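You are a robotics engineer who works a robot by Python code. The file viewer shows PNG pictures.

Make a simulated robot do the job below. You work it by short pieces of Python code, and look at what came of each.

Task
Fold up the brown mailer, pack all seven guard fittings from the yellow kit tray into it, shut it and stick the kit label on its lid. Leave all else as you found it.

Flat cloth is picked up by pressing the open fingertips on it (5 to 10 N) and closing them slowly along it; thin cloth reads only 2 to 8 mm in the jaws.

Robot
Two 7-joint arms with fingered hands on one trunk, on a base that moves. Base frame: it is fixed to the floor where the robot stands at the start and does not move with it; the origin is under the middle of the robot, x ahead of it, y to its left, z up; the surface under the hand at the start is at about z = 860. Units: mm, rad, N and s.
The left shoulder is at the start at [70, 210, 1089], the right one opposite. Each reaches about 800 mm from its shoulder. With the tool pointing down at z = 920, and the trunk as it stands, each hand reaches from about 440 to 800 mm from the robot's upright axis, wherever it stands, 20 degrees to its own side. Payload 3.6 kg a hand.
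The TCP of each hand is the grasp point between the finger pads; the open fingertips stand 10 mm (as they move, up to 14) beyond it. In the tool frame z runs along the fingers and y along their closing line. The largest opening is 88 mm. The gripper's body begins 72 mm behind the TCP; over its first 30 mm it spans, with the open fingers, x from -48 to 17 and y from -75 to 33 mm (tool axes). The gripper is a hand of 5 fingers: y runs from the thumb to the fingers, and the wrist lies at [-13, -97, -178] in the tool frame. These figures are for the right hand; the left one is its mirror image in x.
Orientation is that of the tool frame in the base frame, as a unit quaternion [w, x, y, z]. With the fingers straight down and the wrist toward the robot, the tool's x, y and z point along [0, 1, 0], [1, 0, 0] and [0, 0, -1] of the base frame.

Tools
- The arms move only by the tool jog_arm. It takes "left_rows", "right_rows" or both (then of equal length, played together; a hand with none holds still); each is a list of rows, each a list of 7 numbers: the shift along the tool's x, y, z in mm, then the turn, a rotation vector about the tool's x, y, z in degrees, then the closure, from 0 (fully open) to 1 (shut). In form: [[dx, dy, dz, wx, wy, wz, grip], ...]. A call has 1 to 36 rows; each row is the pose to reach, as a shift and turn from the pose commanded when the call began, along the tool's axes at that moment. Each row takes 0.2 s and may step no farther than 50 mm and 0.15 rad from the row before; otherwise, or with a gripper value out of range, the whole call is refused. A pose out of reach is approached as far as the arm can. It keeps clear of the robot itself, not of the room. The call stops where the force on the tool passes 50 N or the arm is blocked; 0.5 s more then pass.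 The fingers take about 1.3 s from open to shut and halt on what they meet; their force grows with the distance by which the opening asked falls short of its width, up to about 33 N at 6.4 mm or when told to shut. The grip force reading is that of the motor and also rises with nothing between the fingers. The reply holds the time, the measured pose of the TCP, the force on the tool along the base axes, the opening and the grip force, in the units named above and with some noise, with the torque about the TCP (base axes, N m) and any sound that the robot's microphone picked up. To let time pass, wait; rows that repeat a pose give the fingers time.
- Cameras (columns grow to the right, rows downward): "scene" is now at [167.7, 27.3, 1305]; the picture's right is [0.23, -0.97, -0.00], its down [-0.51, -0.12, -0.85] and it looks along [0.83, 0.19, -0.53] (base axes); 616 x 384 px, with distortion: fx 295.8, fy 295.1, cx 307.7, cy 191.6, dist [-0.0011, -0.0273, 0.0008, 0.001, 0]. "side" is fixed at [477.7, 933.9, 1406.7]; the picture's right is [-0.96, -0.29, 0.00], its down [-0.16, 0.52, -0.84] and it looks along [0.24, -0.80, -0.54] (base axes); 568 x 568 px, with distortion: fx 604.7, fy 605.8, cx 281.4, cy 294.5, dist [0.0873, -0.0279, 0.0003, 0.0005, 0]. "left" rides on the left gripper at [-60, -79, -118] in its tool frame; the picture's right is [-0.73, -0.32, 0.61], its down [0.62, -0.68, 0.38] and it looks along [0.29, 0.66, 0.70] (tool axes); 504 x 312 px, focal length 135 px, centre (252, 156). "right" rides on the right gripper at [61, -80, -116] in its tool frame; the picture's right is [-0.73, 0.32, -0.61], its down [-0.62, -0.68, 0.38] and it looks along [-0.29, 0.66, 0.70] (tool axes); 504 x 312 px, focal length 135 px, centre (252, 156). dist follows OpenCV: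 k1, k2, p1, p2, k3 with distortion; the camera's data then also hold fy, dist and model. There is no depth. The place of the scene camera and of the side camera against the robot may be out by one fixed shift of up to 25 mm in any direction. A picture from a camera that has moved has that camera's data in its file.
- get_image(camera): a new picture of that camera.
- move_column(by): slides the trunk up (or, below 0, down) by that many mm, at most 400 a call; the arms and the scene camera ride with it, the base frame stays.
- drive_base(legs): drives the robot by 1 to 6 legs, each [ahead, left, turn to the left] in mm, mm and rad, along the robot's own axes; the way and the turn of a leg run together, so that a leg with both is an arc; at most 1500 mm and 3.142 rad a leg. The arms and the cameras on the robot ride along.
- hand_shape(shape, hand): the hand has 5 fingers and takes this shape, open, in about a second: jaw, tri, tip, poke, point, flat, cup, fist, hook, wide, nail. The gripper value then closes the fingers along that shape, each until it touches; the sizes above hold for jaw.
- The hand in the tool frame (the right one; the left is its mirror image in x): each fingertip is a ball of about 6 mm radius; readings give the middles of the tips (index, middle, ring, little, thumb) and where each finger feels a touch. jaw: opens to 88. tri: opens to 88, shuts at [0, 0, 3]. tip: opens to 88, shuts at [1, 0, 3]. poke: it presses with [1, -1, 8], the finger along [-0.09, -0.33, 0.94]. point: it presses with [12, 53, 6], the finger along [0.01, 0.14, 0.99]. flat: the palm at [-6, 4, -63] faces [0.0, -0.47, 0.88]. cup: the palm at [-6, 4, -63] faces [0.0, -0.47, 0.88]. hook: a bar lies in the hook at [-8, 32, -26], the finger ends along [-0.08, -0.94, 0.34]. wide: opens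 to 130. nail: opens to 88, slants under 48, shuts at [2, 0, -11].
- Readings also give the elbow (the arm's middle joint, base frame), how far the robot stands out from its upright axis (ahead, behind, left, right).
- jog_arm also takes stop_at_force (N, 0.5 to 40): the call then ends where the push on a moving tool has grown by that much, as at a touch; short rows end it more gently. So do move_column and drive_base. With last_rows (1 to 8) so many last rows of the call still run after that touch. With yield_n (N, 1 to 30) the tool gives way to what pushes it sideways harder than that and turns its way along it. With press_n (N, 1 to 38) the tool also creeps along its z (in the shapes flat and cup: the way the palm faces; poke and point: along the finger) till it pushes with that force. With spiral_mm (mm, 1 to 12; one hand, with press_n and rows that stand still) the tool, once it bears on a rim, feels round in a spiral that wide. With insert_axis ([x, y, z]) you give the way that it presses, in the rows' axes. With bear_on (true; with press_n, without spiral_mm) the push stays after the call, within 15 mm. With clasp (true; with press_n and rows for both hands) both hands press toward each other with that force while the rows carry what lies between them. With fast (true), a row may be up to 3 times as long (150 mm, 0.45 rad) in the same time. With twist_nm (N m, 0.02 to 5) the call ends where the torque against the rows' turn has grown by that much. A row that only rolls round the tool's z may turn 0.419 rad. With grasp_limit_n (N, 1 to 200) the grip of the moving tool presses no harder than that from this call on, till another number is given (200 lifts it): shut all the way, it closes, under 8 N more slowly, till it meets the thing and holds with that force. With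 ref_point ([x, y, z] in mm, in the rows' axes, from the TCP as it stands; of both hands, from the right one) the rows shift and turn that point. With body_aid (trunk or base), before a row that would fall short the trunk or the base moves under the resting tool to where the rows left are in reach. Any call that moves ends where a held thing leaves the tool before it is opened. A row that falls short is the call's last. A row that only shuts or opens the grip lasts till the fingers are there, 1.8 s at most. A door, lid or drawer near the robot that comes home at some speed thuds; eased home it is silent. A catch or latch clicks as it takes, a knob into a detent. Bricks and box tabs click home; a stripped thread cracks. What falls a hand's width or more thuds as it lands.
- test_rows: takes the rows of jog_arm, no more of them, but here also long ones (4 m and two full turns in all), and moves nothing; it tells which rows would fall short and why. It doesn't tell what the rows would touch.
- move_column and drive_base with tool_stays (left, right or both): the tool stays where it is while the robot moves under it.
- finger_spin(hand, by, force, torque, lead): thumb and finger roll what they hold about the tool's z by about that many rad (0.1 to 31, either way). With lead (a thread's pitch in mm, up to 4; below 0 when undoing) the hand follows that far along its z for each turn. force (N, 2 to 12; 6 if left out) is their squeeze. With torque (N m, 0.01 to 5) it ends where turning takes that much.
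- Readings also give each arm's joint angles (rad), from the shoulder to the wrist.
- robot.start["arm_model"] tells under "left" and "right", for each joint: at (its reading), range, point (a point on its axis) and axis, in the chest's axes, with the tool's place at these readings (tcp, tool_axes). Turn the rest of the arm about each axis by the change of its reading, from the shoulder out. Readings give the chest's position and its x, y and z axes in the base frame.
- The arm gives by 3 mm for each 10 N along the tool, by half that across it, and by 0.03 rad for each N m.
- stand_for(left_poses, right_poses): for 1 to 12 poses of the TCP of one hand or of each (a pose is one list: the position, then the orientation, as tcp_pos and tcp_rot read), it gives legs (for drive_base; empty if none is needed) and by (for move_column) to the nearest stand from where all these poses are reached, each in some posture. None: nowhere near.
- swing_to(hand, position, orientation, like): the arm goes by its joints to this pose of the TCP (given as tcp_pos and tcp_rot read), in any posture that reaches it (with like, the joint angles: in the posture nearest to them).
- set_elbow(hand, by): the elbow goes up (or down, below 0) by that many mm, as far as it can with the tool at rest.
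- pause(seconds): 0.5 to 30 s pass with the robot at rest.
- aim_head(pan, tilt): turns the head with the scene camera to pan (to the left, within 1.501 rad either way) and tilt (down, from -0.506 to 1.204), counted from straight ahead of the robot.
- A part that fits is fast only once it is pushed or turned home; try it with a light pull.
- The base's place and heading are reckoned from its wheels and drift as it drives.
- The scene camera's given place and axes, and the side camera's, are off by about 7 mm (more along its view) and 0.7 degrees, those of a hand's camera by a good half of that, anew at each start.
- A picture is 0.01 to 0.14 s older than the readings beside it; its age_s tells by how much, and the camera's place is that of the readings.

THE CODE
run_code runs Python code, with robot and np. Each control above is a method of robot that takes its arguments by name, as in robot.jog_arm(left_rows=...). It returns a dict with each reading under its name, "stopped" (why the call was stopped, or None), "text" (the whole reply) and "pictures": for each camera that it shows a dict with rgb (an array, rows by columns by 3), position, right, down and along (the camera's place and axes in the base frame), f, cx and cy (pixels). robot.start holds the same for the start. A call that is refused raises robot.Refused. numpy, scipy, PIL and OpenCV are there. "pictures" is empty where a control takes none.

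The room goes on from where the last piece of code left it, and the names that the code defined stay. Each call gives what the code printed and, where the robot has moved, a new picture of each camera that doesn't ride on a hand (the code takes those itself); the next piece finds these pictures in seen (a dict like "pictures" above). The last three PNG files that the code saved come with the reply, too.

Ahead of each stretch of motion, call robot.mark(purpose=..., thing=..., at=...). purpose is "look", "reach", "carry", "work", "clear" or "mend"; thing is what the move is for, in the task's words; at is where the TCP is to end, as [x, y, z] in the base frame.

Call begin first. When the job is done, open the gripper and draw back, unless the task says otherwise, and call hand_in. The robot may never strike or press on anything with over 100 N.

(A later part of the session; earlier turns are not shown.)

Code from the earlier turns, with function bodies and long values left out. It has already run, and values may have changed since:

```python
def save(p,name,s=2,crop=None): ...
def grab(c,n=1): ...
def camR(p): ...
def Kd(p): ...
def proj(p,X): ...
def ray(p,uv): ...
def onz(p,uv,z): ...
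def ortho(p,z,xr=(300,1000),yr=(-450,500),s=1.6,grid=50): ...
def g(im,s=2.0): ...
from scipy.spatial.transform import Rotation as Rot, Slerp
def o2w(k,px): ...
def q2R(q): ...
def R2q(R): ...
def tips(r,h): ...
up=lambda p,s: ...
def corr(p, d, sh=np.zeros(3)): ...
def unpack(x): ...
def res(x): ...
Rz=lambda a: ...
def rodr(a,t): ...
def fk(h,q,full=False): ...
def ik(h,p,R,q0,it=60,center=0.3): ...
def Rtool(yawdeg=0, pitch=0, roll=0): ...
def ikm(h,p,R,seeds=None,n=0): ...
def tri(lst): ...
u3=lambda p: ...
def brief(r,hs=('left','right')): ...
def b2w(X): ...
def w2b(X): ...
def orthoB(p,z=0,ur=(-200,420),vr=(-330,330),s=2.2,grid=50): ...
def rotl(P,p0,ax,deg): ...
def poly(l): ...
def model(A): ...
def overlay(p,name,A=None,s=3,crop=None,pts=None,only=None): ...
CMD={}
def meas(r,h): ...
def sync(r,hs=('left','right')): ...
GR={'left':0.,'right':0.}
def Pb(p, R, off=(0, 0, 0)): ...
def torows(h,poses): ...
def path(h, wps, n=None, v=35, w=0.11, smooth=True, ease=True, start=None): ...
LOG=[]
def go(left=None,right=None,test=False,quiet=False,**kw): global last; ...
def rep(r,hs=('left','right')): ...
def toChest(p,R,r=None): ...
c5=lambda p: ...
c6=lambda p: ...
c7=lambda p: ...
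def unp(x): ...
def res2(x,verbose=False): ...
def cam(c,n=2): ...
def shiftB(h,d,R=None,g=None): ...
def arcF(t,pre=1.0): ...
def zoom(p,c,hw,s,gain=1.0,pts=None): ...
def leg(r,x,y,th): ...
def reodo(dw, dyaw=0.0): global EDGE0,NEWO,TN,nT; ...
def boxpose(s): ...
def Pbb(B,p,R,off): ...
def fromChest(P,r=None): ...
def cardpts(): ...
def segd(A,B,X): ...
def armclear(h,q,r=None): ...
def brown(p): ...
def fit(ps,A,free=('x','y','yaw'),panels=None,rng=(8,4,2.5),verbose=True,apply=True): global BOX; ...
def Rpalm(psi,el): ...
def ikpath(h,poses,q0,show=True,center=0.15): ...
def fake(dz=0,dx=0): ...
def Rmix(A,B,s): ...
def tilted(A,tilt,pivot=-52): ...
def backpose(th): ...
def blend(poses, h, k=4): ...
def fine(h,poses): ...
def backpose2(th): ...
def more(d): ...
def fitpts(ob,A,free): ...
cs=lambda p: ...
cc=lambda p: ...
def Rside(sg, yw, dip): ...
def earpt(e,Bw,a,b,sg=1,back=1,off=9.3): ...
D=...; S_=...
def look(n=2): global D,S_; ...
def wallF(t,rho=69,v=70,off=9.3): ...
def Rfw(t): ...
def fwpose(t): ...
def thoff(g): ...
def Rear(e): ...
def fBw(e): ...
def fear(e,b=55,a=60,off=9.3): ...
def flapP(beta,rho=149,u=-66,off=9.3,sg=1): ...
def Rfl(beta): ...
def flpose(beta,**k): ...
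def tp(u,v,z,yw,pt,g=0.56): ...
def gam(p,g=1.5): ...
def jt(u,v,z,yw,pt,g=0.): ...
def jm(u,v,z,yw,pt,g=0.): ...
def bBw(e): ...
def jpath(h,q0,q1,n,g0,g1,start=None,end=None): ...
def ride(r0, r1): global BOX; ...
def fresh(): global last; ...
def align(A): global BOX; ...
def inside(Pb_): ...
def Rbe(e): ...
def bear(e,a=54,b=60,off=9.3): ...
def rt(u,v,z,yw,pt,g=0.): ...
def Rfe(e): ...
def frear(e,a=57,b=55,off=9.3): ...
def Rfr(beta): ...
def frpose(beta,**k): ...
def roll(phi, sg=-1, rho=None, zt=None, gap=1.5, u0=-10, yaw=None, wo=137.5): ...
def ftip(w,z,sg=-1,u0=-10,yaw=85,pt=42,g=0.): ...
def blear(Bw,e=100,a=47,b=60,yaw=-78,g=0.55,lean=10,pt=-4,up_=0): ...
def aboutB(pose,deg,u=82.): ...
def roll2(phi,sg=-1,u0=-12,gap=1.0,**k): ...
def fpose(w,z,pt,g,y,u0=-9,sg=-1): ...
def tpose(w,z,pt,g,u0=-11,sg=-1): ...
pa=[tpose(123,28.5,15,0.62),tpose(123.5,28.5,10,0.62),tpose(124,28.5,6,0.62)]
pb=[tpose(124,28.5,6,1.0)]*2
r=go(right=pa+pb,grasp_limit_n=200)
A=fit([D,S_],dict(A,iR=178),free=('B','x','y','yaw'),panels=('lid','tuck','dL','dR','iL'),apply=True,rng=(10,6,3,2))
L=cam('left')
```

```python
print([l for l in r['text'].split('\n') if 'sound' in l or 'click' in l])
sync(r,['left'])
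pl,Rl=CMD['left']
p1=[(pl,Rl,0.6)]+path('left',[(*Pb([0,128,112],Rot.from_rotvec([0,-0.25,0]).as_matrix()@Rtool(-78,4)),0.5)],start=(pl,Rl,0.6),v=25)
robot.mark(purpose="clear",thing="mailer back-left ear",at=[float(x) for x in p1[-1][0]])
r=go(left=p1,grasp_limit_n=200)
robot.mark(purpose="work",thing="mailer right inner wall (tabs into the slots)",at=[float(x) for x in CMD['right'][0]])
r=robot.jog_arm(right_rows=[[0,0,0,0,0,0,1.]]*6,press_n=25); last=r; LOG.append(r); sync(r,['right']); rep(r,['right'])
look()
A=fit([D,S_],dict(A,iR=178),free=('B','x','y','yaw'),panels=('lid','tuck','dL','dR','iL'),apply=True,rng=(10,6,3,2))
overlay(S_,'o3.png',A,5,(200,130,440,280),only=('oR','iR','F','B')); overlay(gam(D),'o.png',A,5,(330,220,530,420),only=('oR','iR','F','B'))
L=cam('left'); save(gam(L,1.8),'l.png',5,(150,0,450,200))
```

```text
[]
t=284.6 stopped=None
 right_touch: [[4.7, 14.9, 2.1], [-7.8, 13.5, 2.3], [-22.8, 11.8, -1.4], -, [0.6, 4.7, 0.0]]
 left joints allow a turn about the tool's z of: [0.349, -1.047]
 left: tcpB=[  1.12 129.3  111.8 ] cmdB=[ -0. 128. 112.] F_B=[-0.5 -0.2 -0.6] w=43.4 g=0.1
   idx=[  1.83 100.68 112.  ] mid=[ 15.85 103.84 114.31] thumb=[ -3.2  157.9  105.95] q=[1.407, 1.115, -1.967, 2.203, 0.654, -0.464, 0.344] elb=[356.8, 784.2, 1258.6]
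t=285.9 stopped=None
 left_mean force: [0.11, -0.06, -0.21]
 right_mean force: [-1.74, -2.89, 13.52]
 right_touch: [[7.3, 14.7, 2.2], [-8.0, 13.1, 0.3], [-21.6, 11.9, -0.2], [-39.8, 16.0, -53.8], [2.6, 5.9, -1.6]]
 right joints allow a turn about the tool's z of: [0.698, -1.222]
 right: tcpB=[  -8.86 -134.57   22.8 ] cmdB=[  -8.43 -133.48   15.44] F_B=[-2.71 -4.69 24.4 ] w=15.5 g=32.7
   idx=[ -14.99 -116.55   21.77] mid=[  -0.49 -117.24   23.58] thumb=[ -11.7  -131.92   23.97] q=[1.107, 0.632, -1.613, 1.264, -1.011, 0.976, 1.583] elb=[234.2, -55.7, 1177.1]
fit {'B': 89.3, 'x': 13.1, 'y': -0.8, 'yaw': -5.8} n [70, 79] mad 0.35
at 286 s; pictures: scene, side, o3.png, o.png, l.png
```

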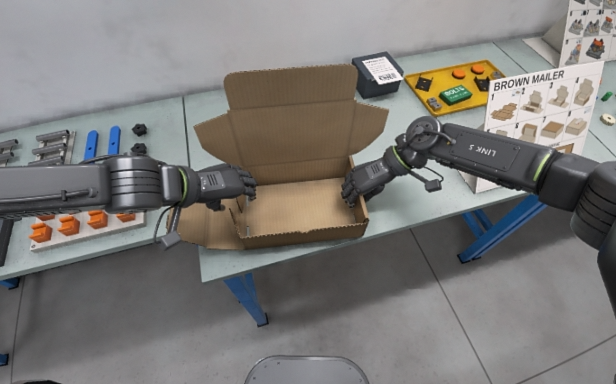

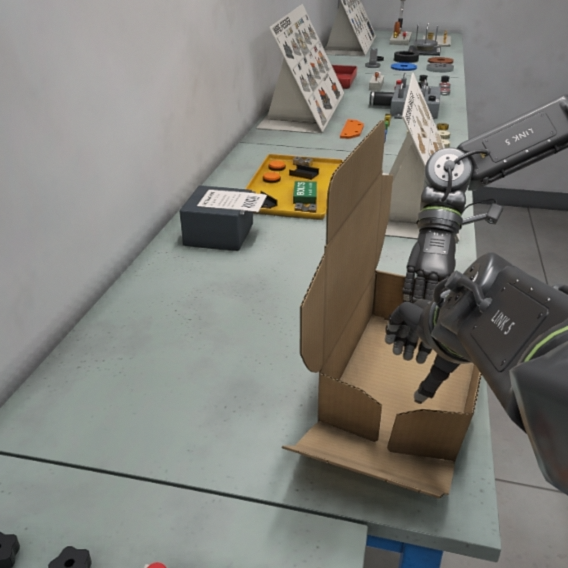

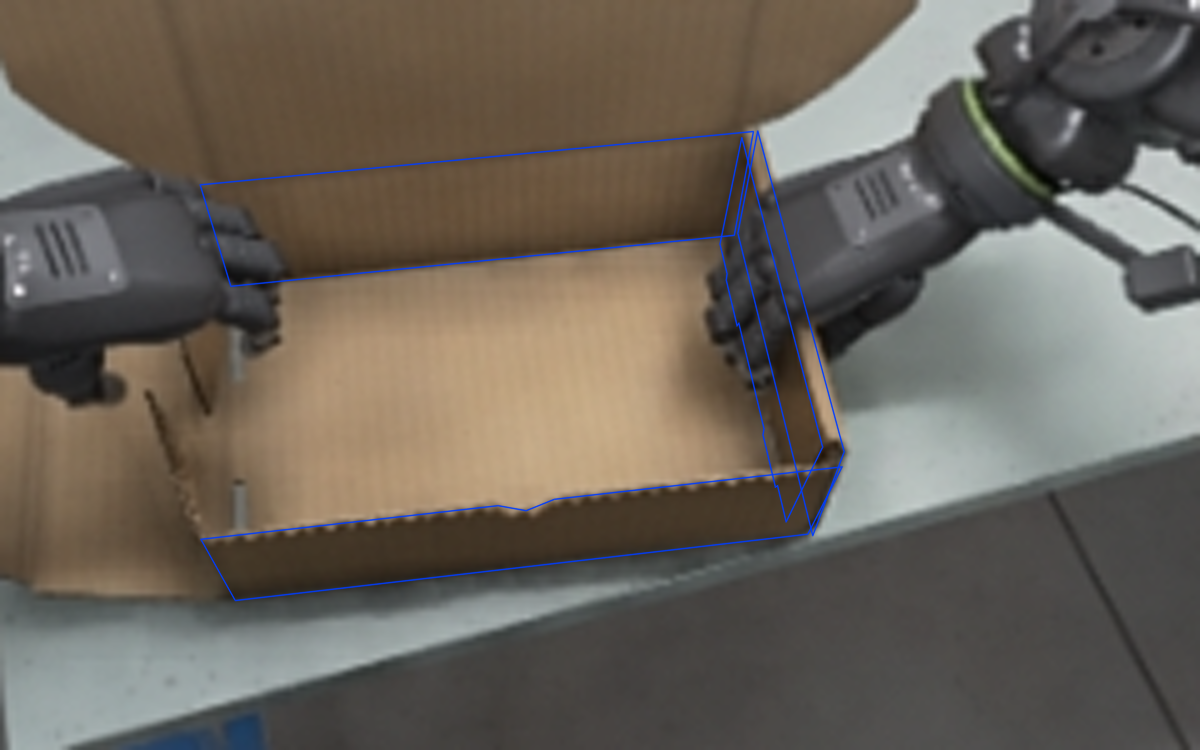

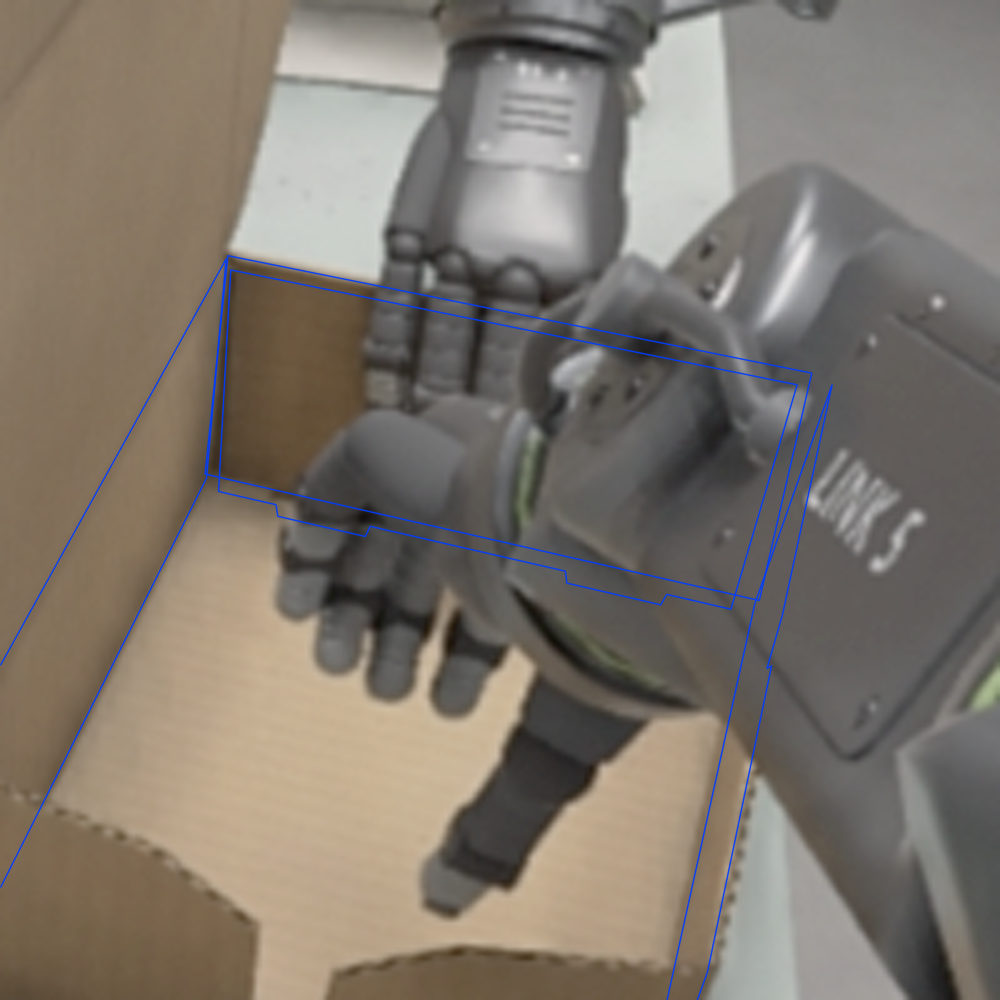

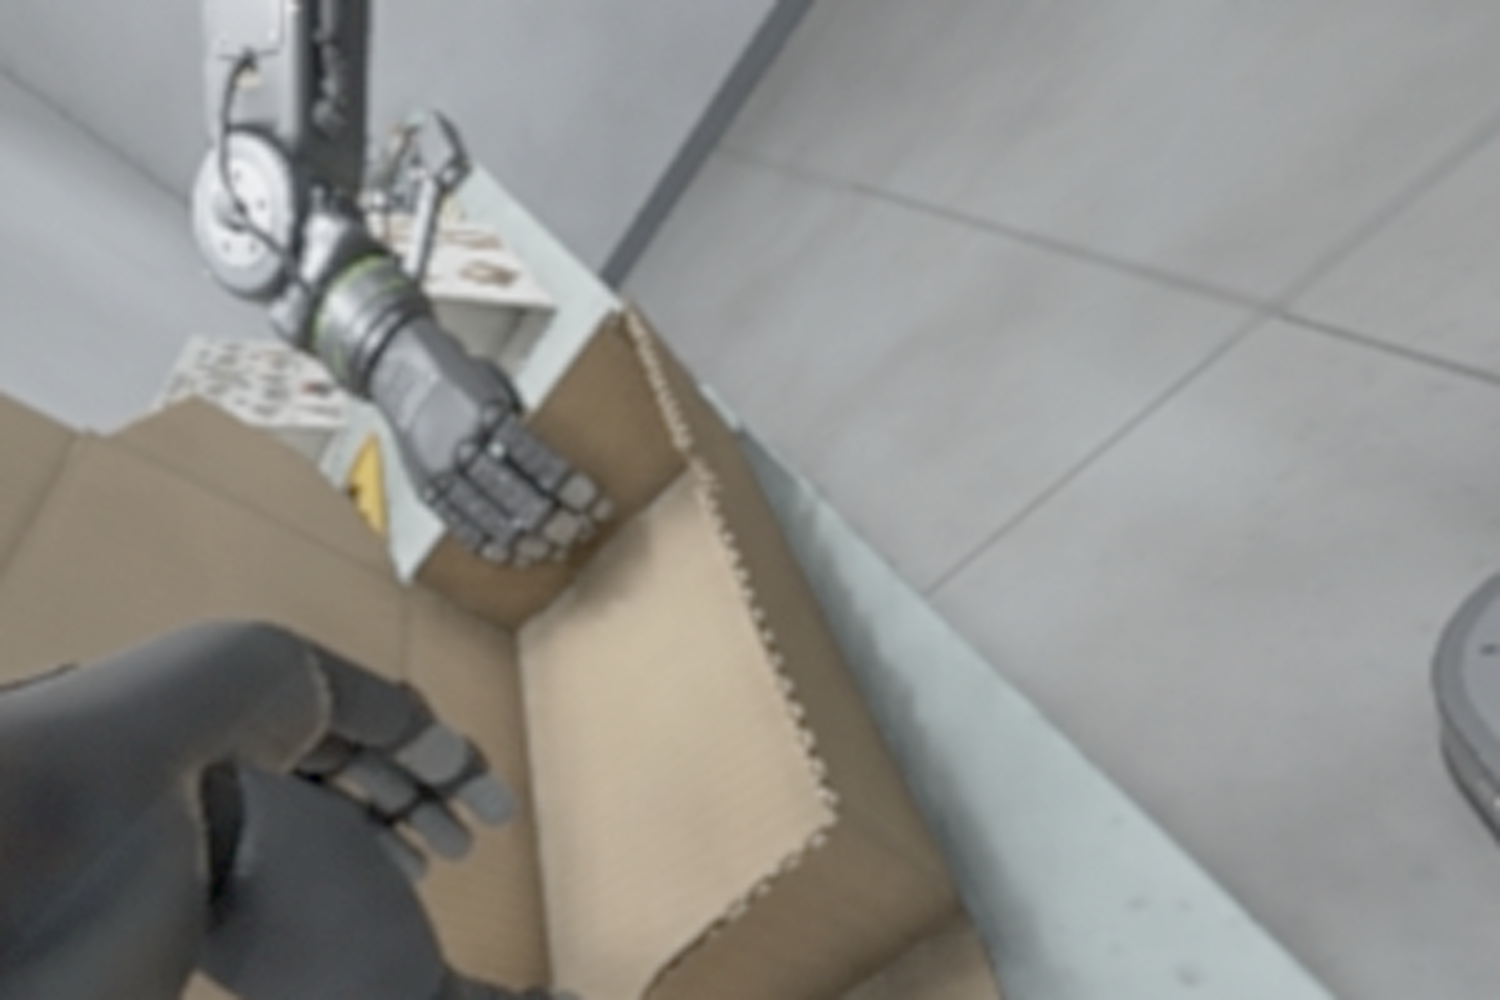

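```python
look(4)
A=fit([D,S_],dict(A,iR=178),free=('B','F','x','y','yaw'),panels=('lid','tuck','dL','dR','F'),apply=True,rng=(5,3,2))
Rr=cam('right',4); L=cam('left',4)
save(gam(Rr,1.4),'r.png',6,(110,70,340,260))
save(gam(L,1.8),'l.png',12,(220,50,330,140))
save(gam(S_,1.5),'s.png',12,(310,145,400,245))
```

```text
fit {'B': 89.4, 'F': 83.5, 'x': 0.5, 'y': 0.0, 'yaw': 0.0} n [82, 110] mad 0.31
at 286 s; pictures: r.png, l.png, s.png
```

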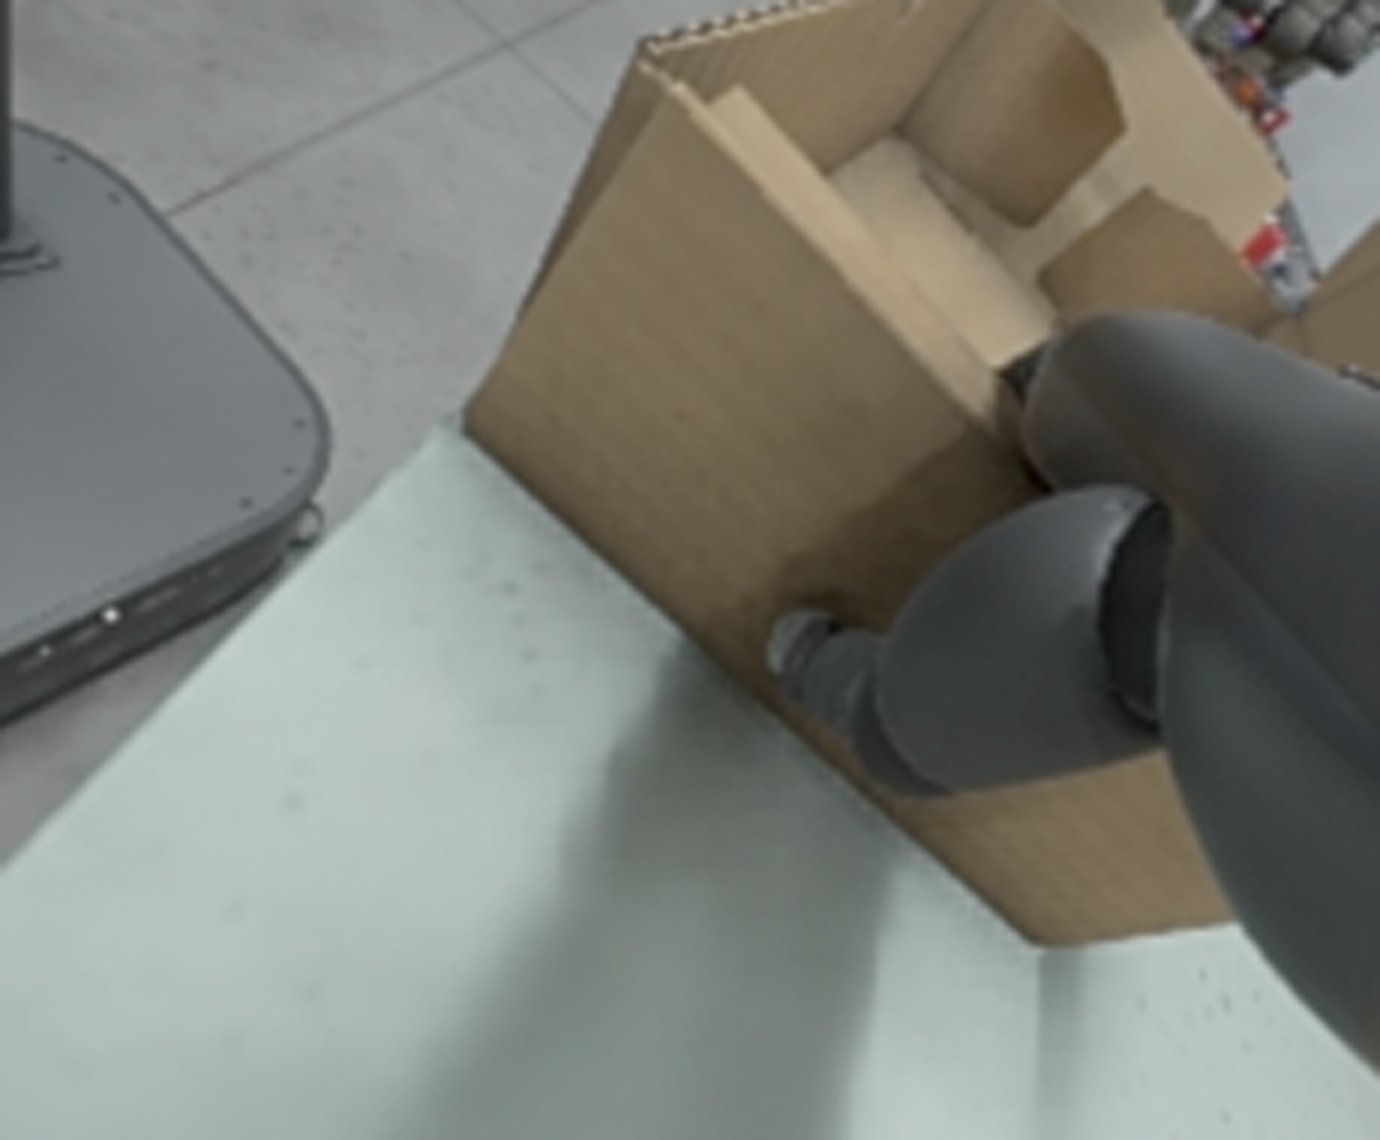

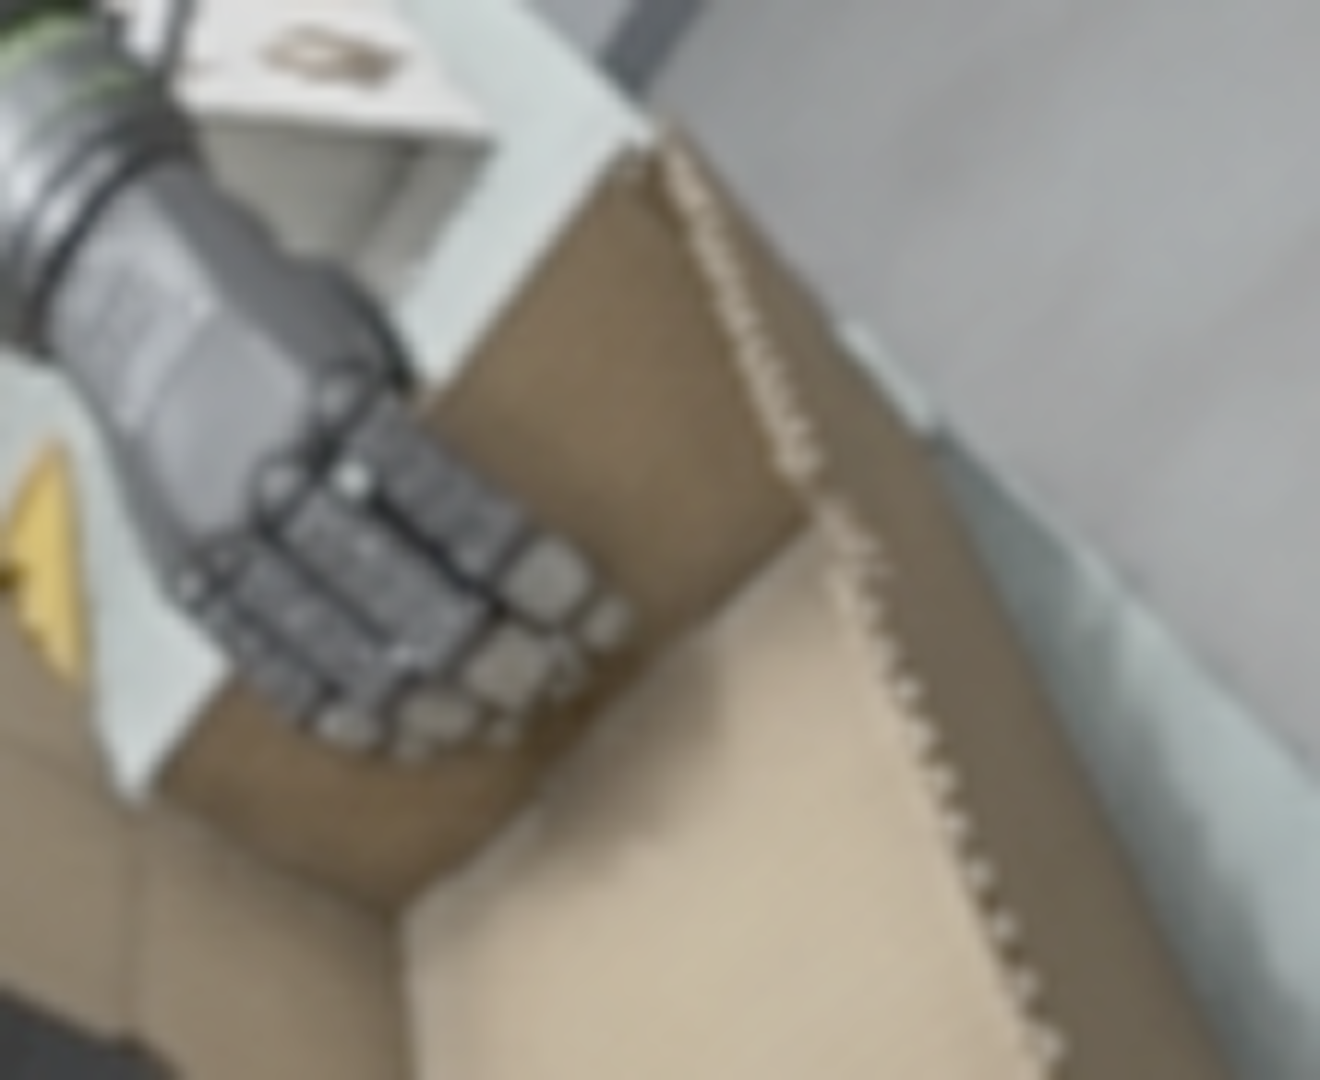

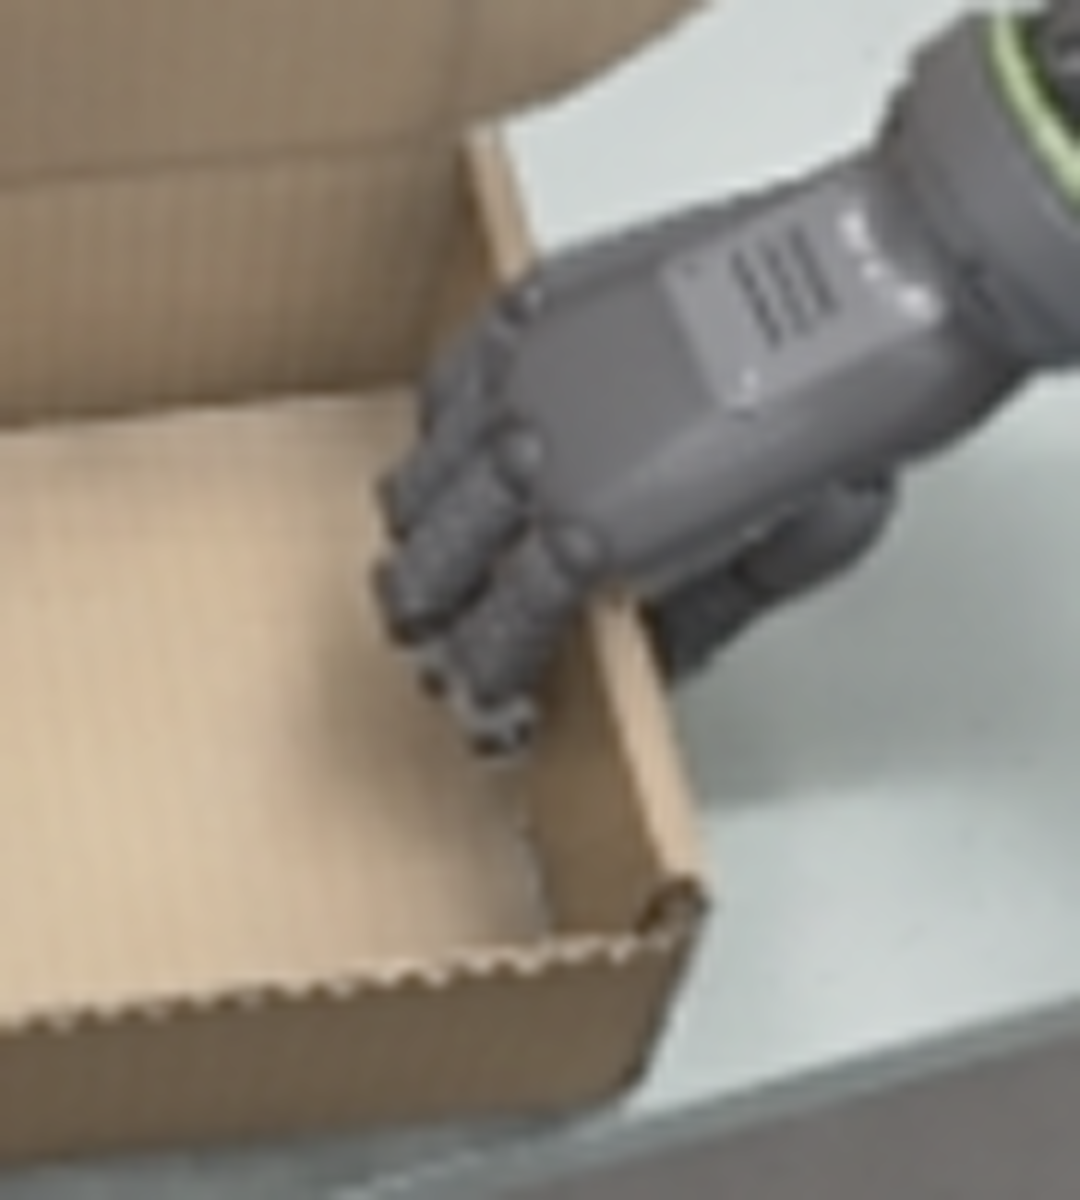

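```python
print([ (x['time_s'],l) for x in LOG for l in x['text'].split('\n') if 'sound' in l or 'click' in l or 'heard' in l])
r=robot.jog_arm(right_rows=[[0,0,0,0,0,0,1.]]*8,press_n=34,grasp_limit_n=7); last=r; LOG.append(r); sync(r,['right']); rep(r,['right']); print(r['right_fingertips'])
look(4)
A=fit([D,S_],dict(A,iR=178),free=('B','F','x','y','yaw'),panels=('lid','tuck','dL','dR','F'),apply=True,rng=(5,3,2))
Rr=cam('right',4); L=cam('left',4)
save(gam(Rr,1.4),'r.png',6,(110,70,340,260))
save(gam(S_,1.5),'s.png',12,(310,145,400,245))
```

```text
[]
t=287.9 stopped=None
 left_mean force: [-0.13, -0.17, 0.01]
 right_mean force: [-1.73, -3.89, 26.2]
 right_touch: [[9.6, 19.2, -60.6], -, -, [-40.9, 12.1, -60.5], [1.7, 1.8, 1.1]]
 right joints allow a turn about the tool's z of: [0.698, -1.047]
 heard: click, click
 right: tcpB=[  -8.29 -131.49   16.4 ] cmdB=[  -8.18 -130.42    6.24] F_B=[-0.88 -3.3  33.9 ] w=17.7 g=7.6
   idx=[ -15.62 -114.61   16.52] mid=[  -1.67 -111.58   16.3 ] thumb=[ -10.26 -135.38   14.86] q=[1.087, 0.613, -1.607, 1.229, -1.004, 0.974, 1.559] elb=[235.2, -48.5, 1167.6]
[[5.4, 17.5, 1.8], [-8.8, 18.9, 2.3], [-23.0, 16.4, 0.0], [-35.8, 18.4, -10.1], [2.4, -3.8, 1.1]]
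fit {'B': 89.3, 'F': 84.0, 'x': -0.0, 'y': 0.1, 'yaw': -0.0} n [81, 113] mad 0.29
at 288 s; pictures: scene, side, r.png, s.png
```

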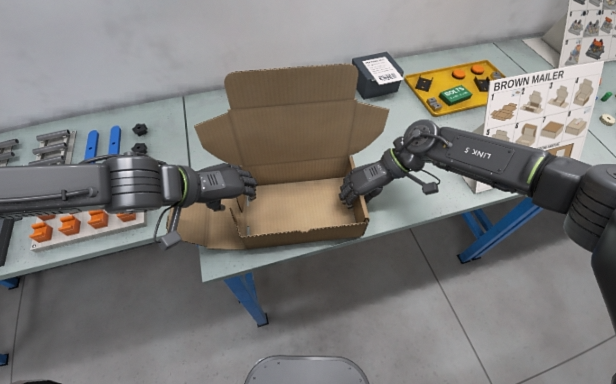

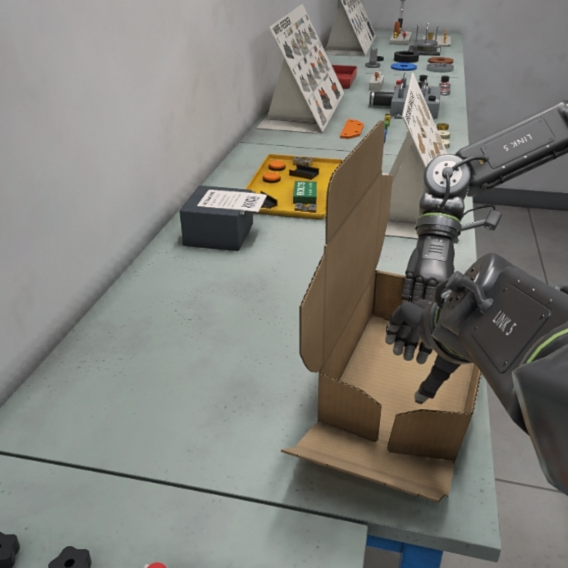

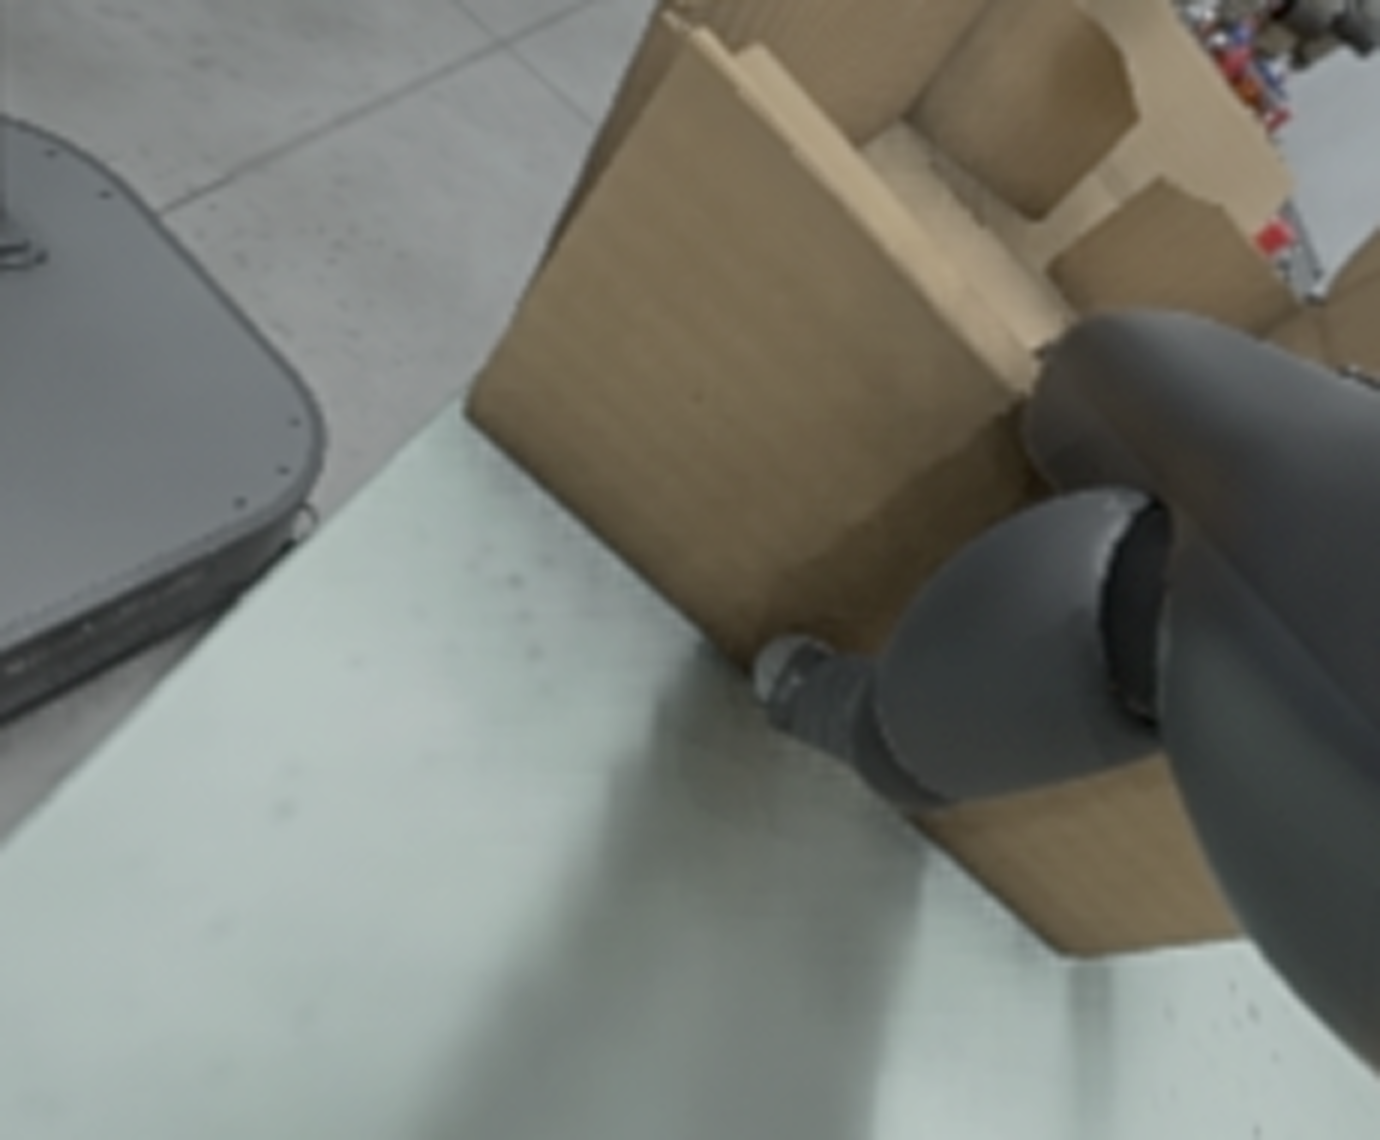

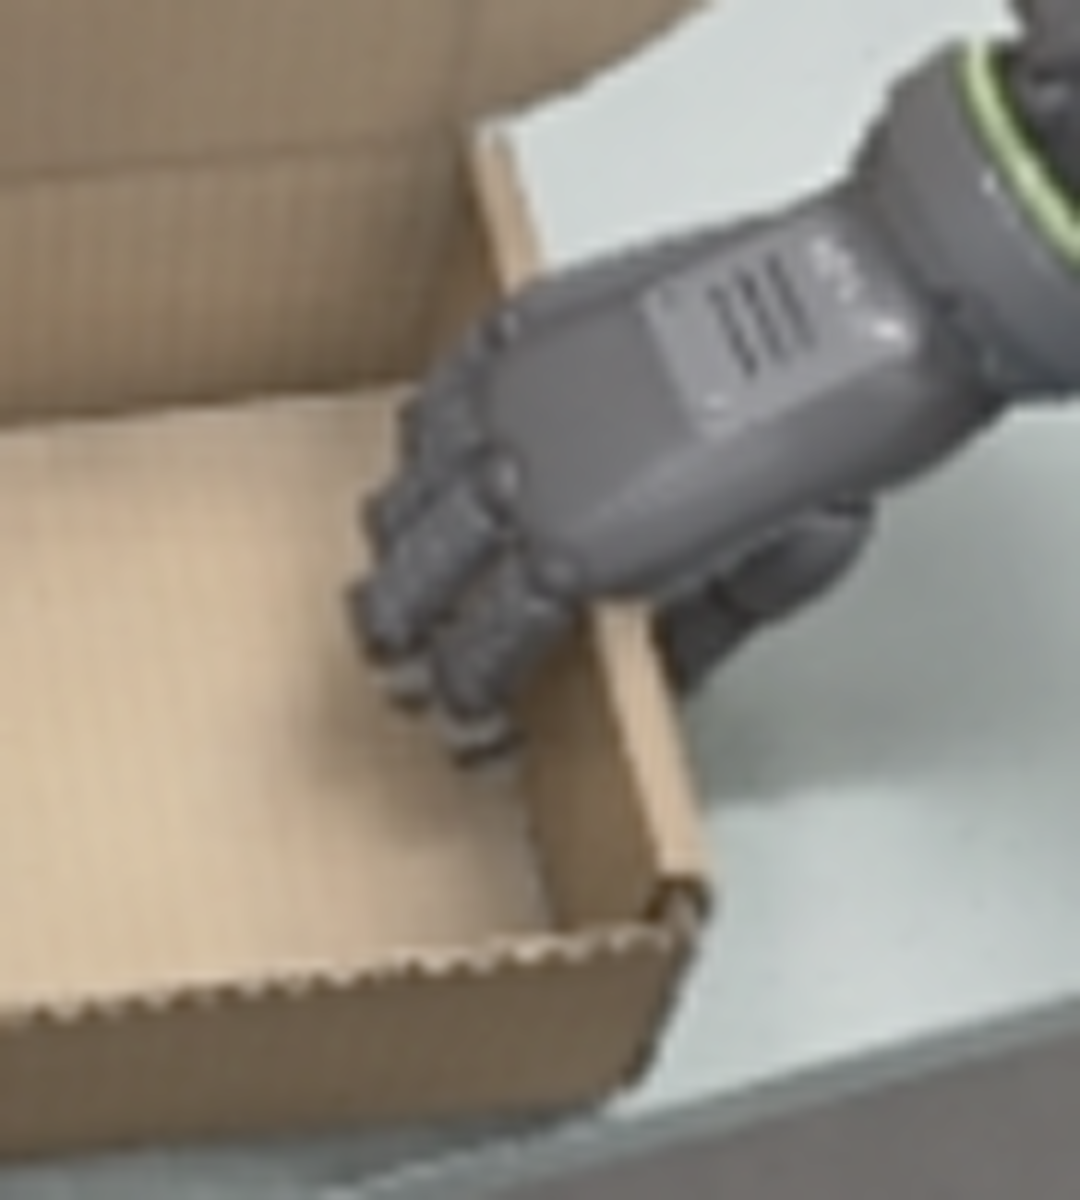

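```python
A.update(oR=90,iR=180,eFR=90,eBR=90)
A2=fit([D,S_],dict(A,oL=30,iL=22,eFL=80,eBL=90),free=('oL','iL'),panels=('oL','iL'),apply=False,rng=(10,6,3,2))
overlay(gam(D),'o.png',A2,6,(270,340,490,510),only=('oL','iL','eFL','eBL','F','B'))
overlay(S_,'o3.png',A2,7,(150,160,290,270),only=('oL','iL','eFL','eBL','F','B'))
overlay(gam(L),'l.png',A2,3,only=('oL','iL','eFL','eBL'))
```

```text
fit {'oL': 22.5, 'iL': 40.8} n [16, 12] mad 0.33
at 288 s; pictures: o.png, o3.png, l.png
```

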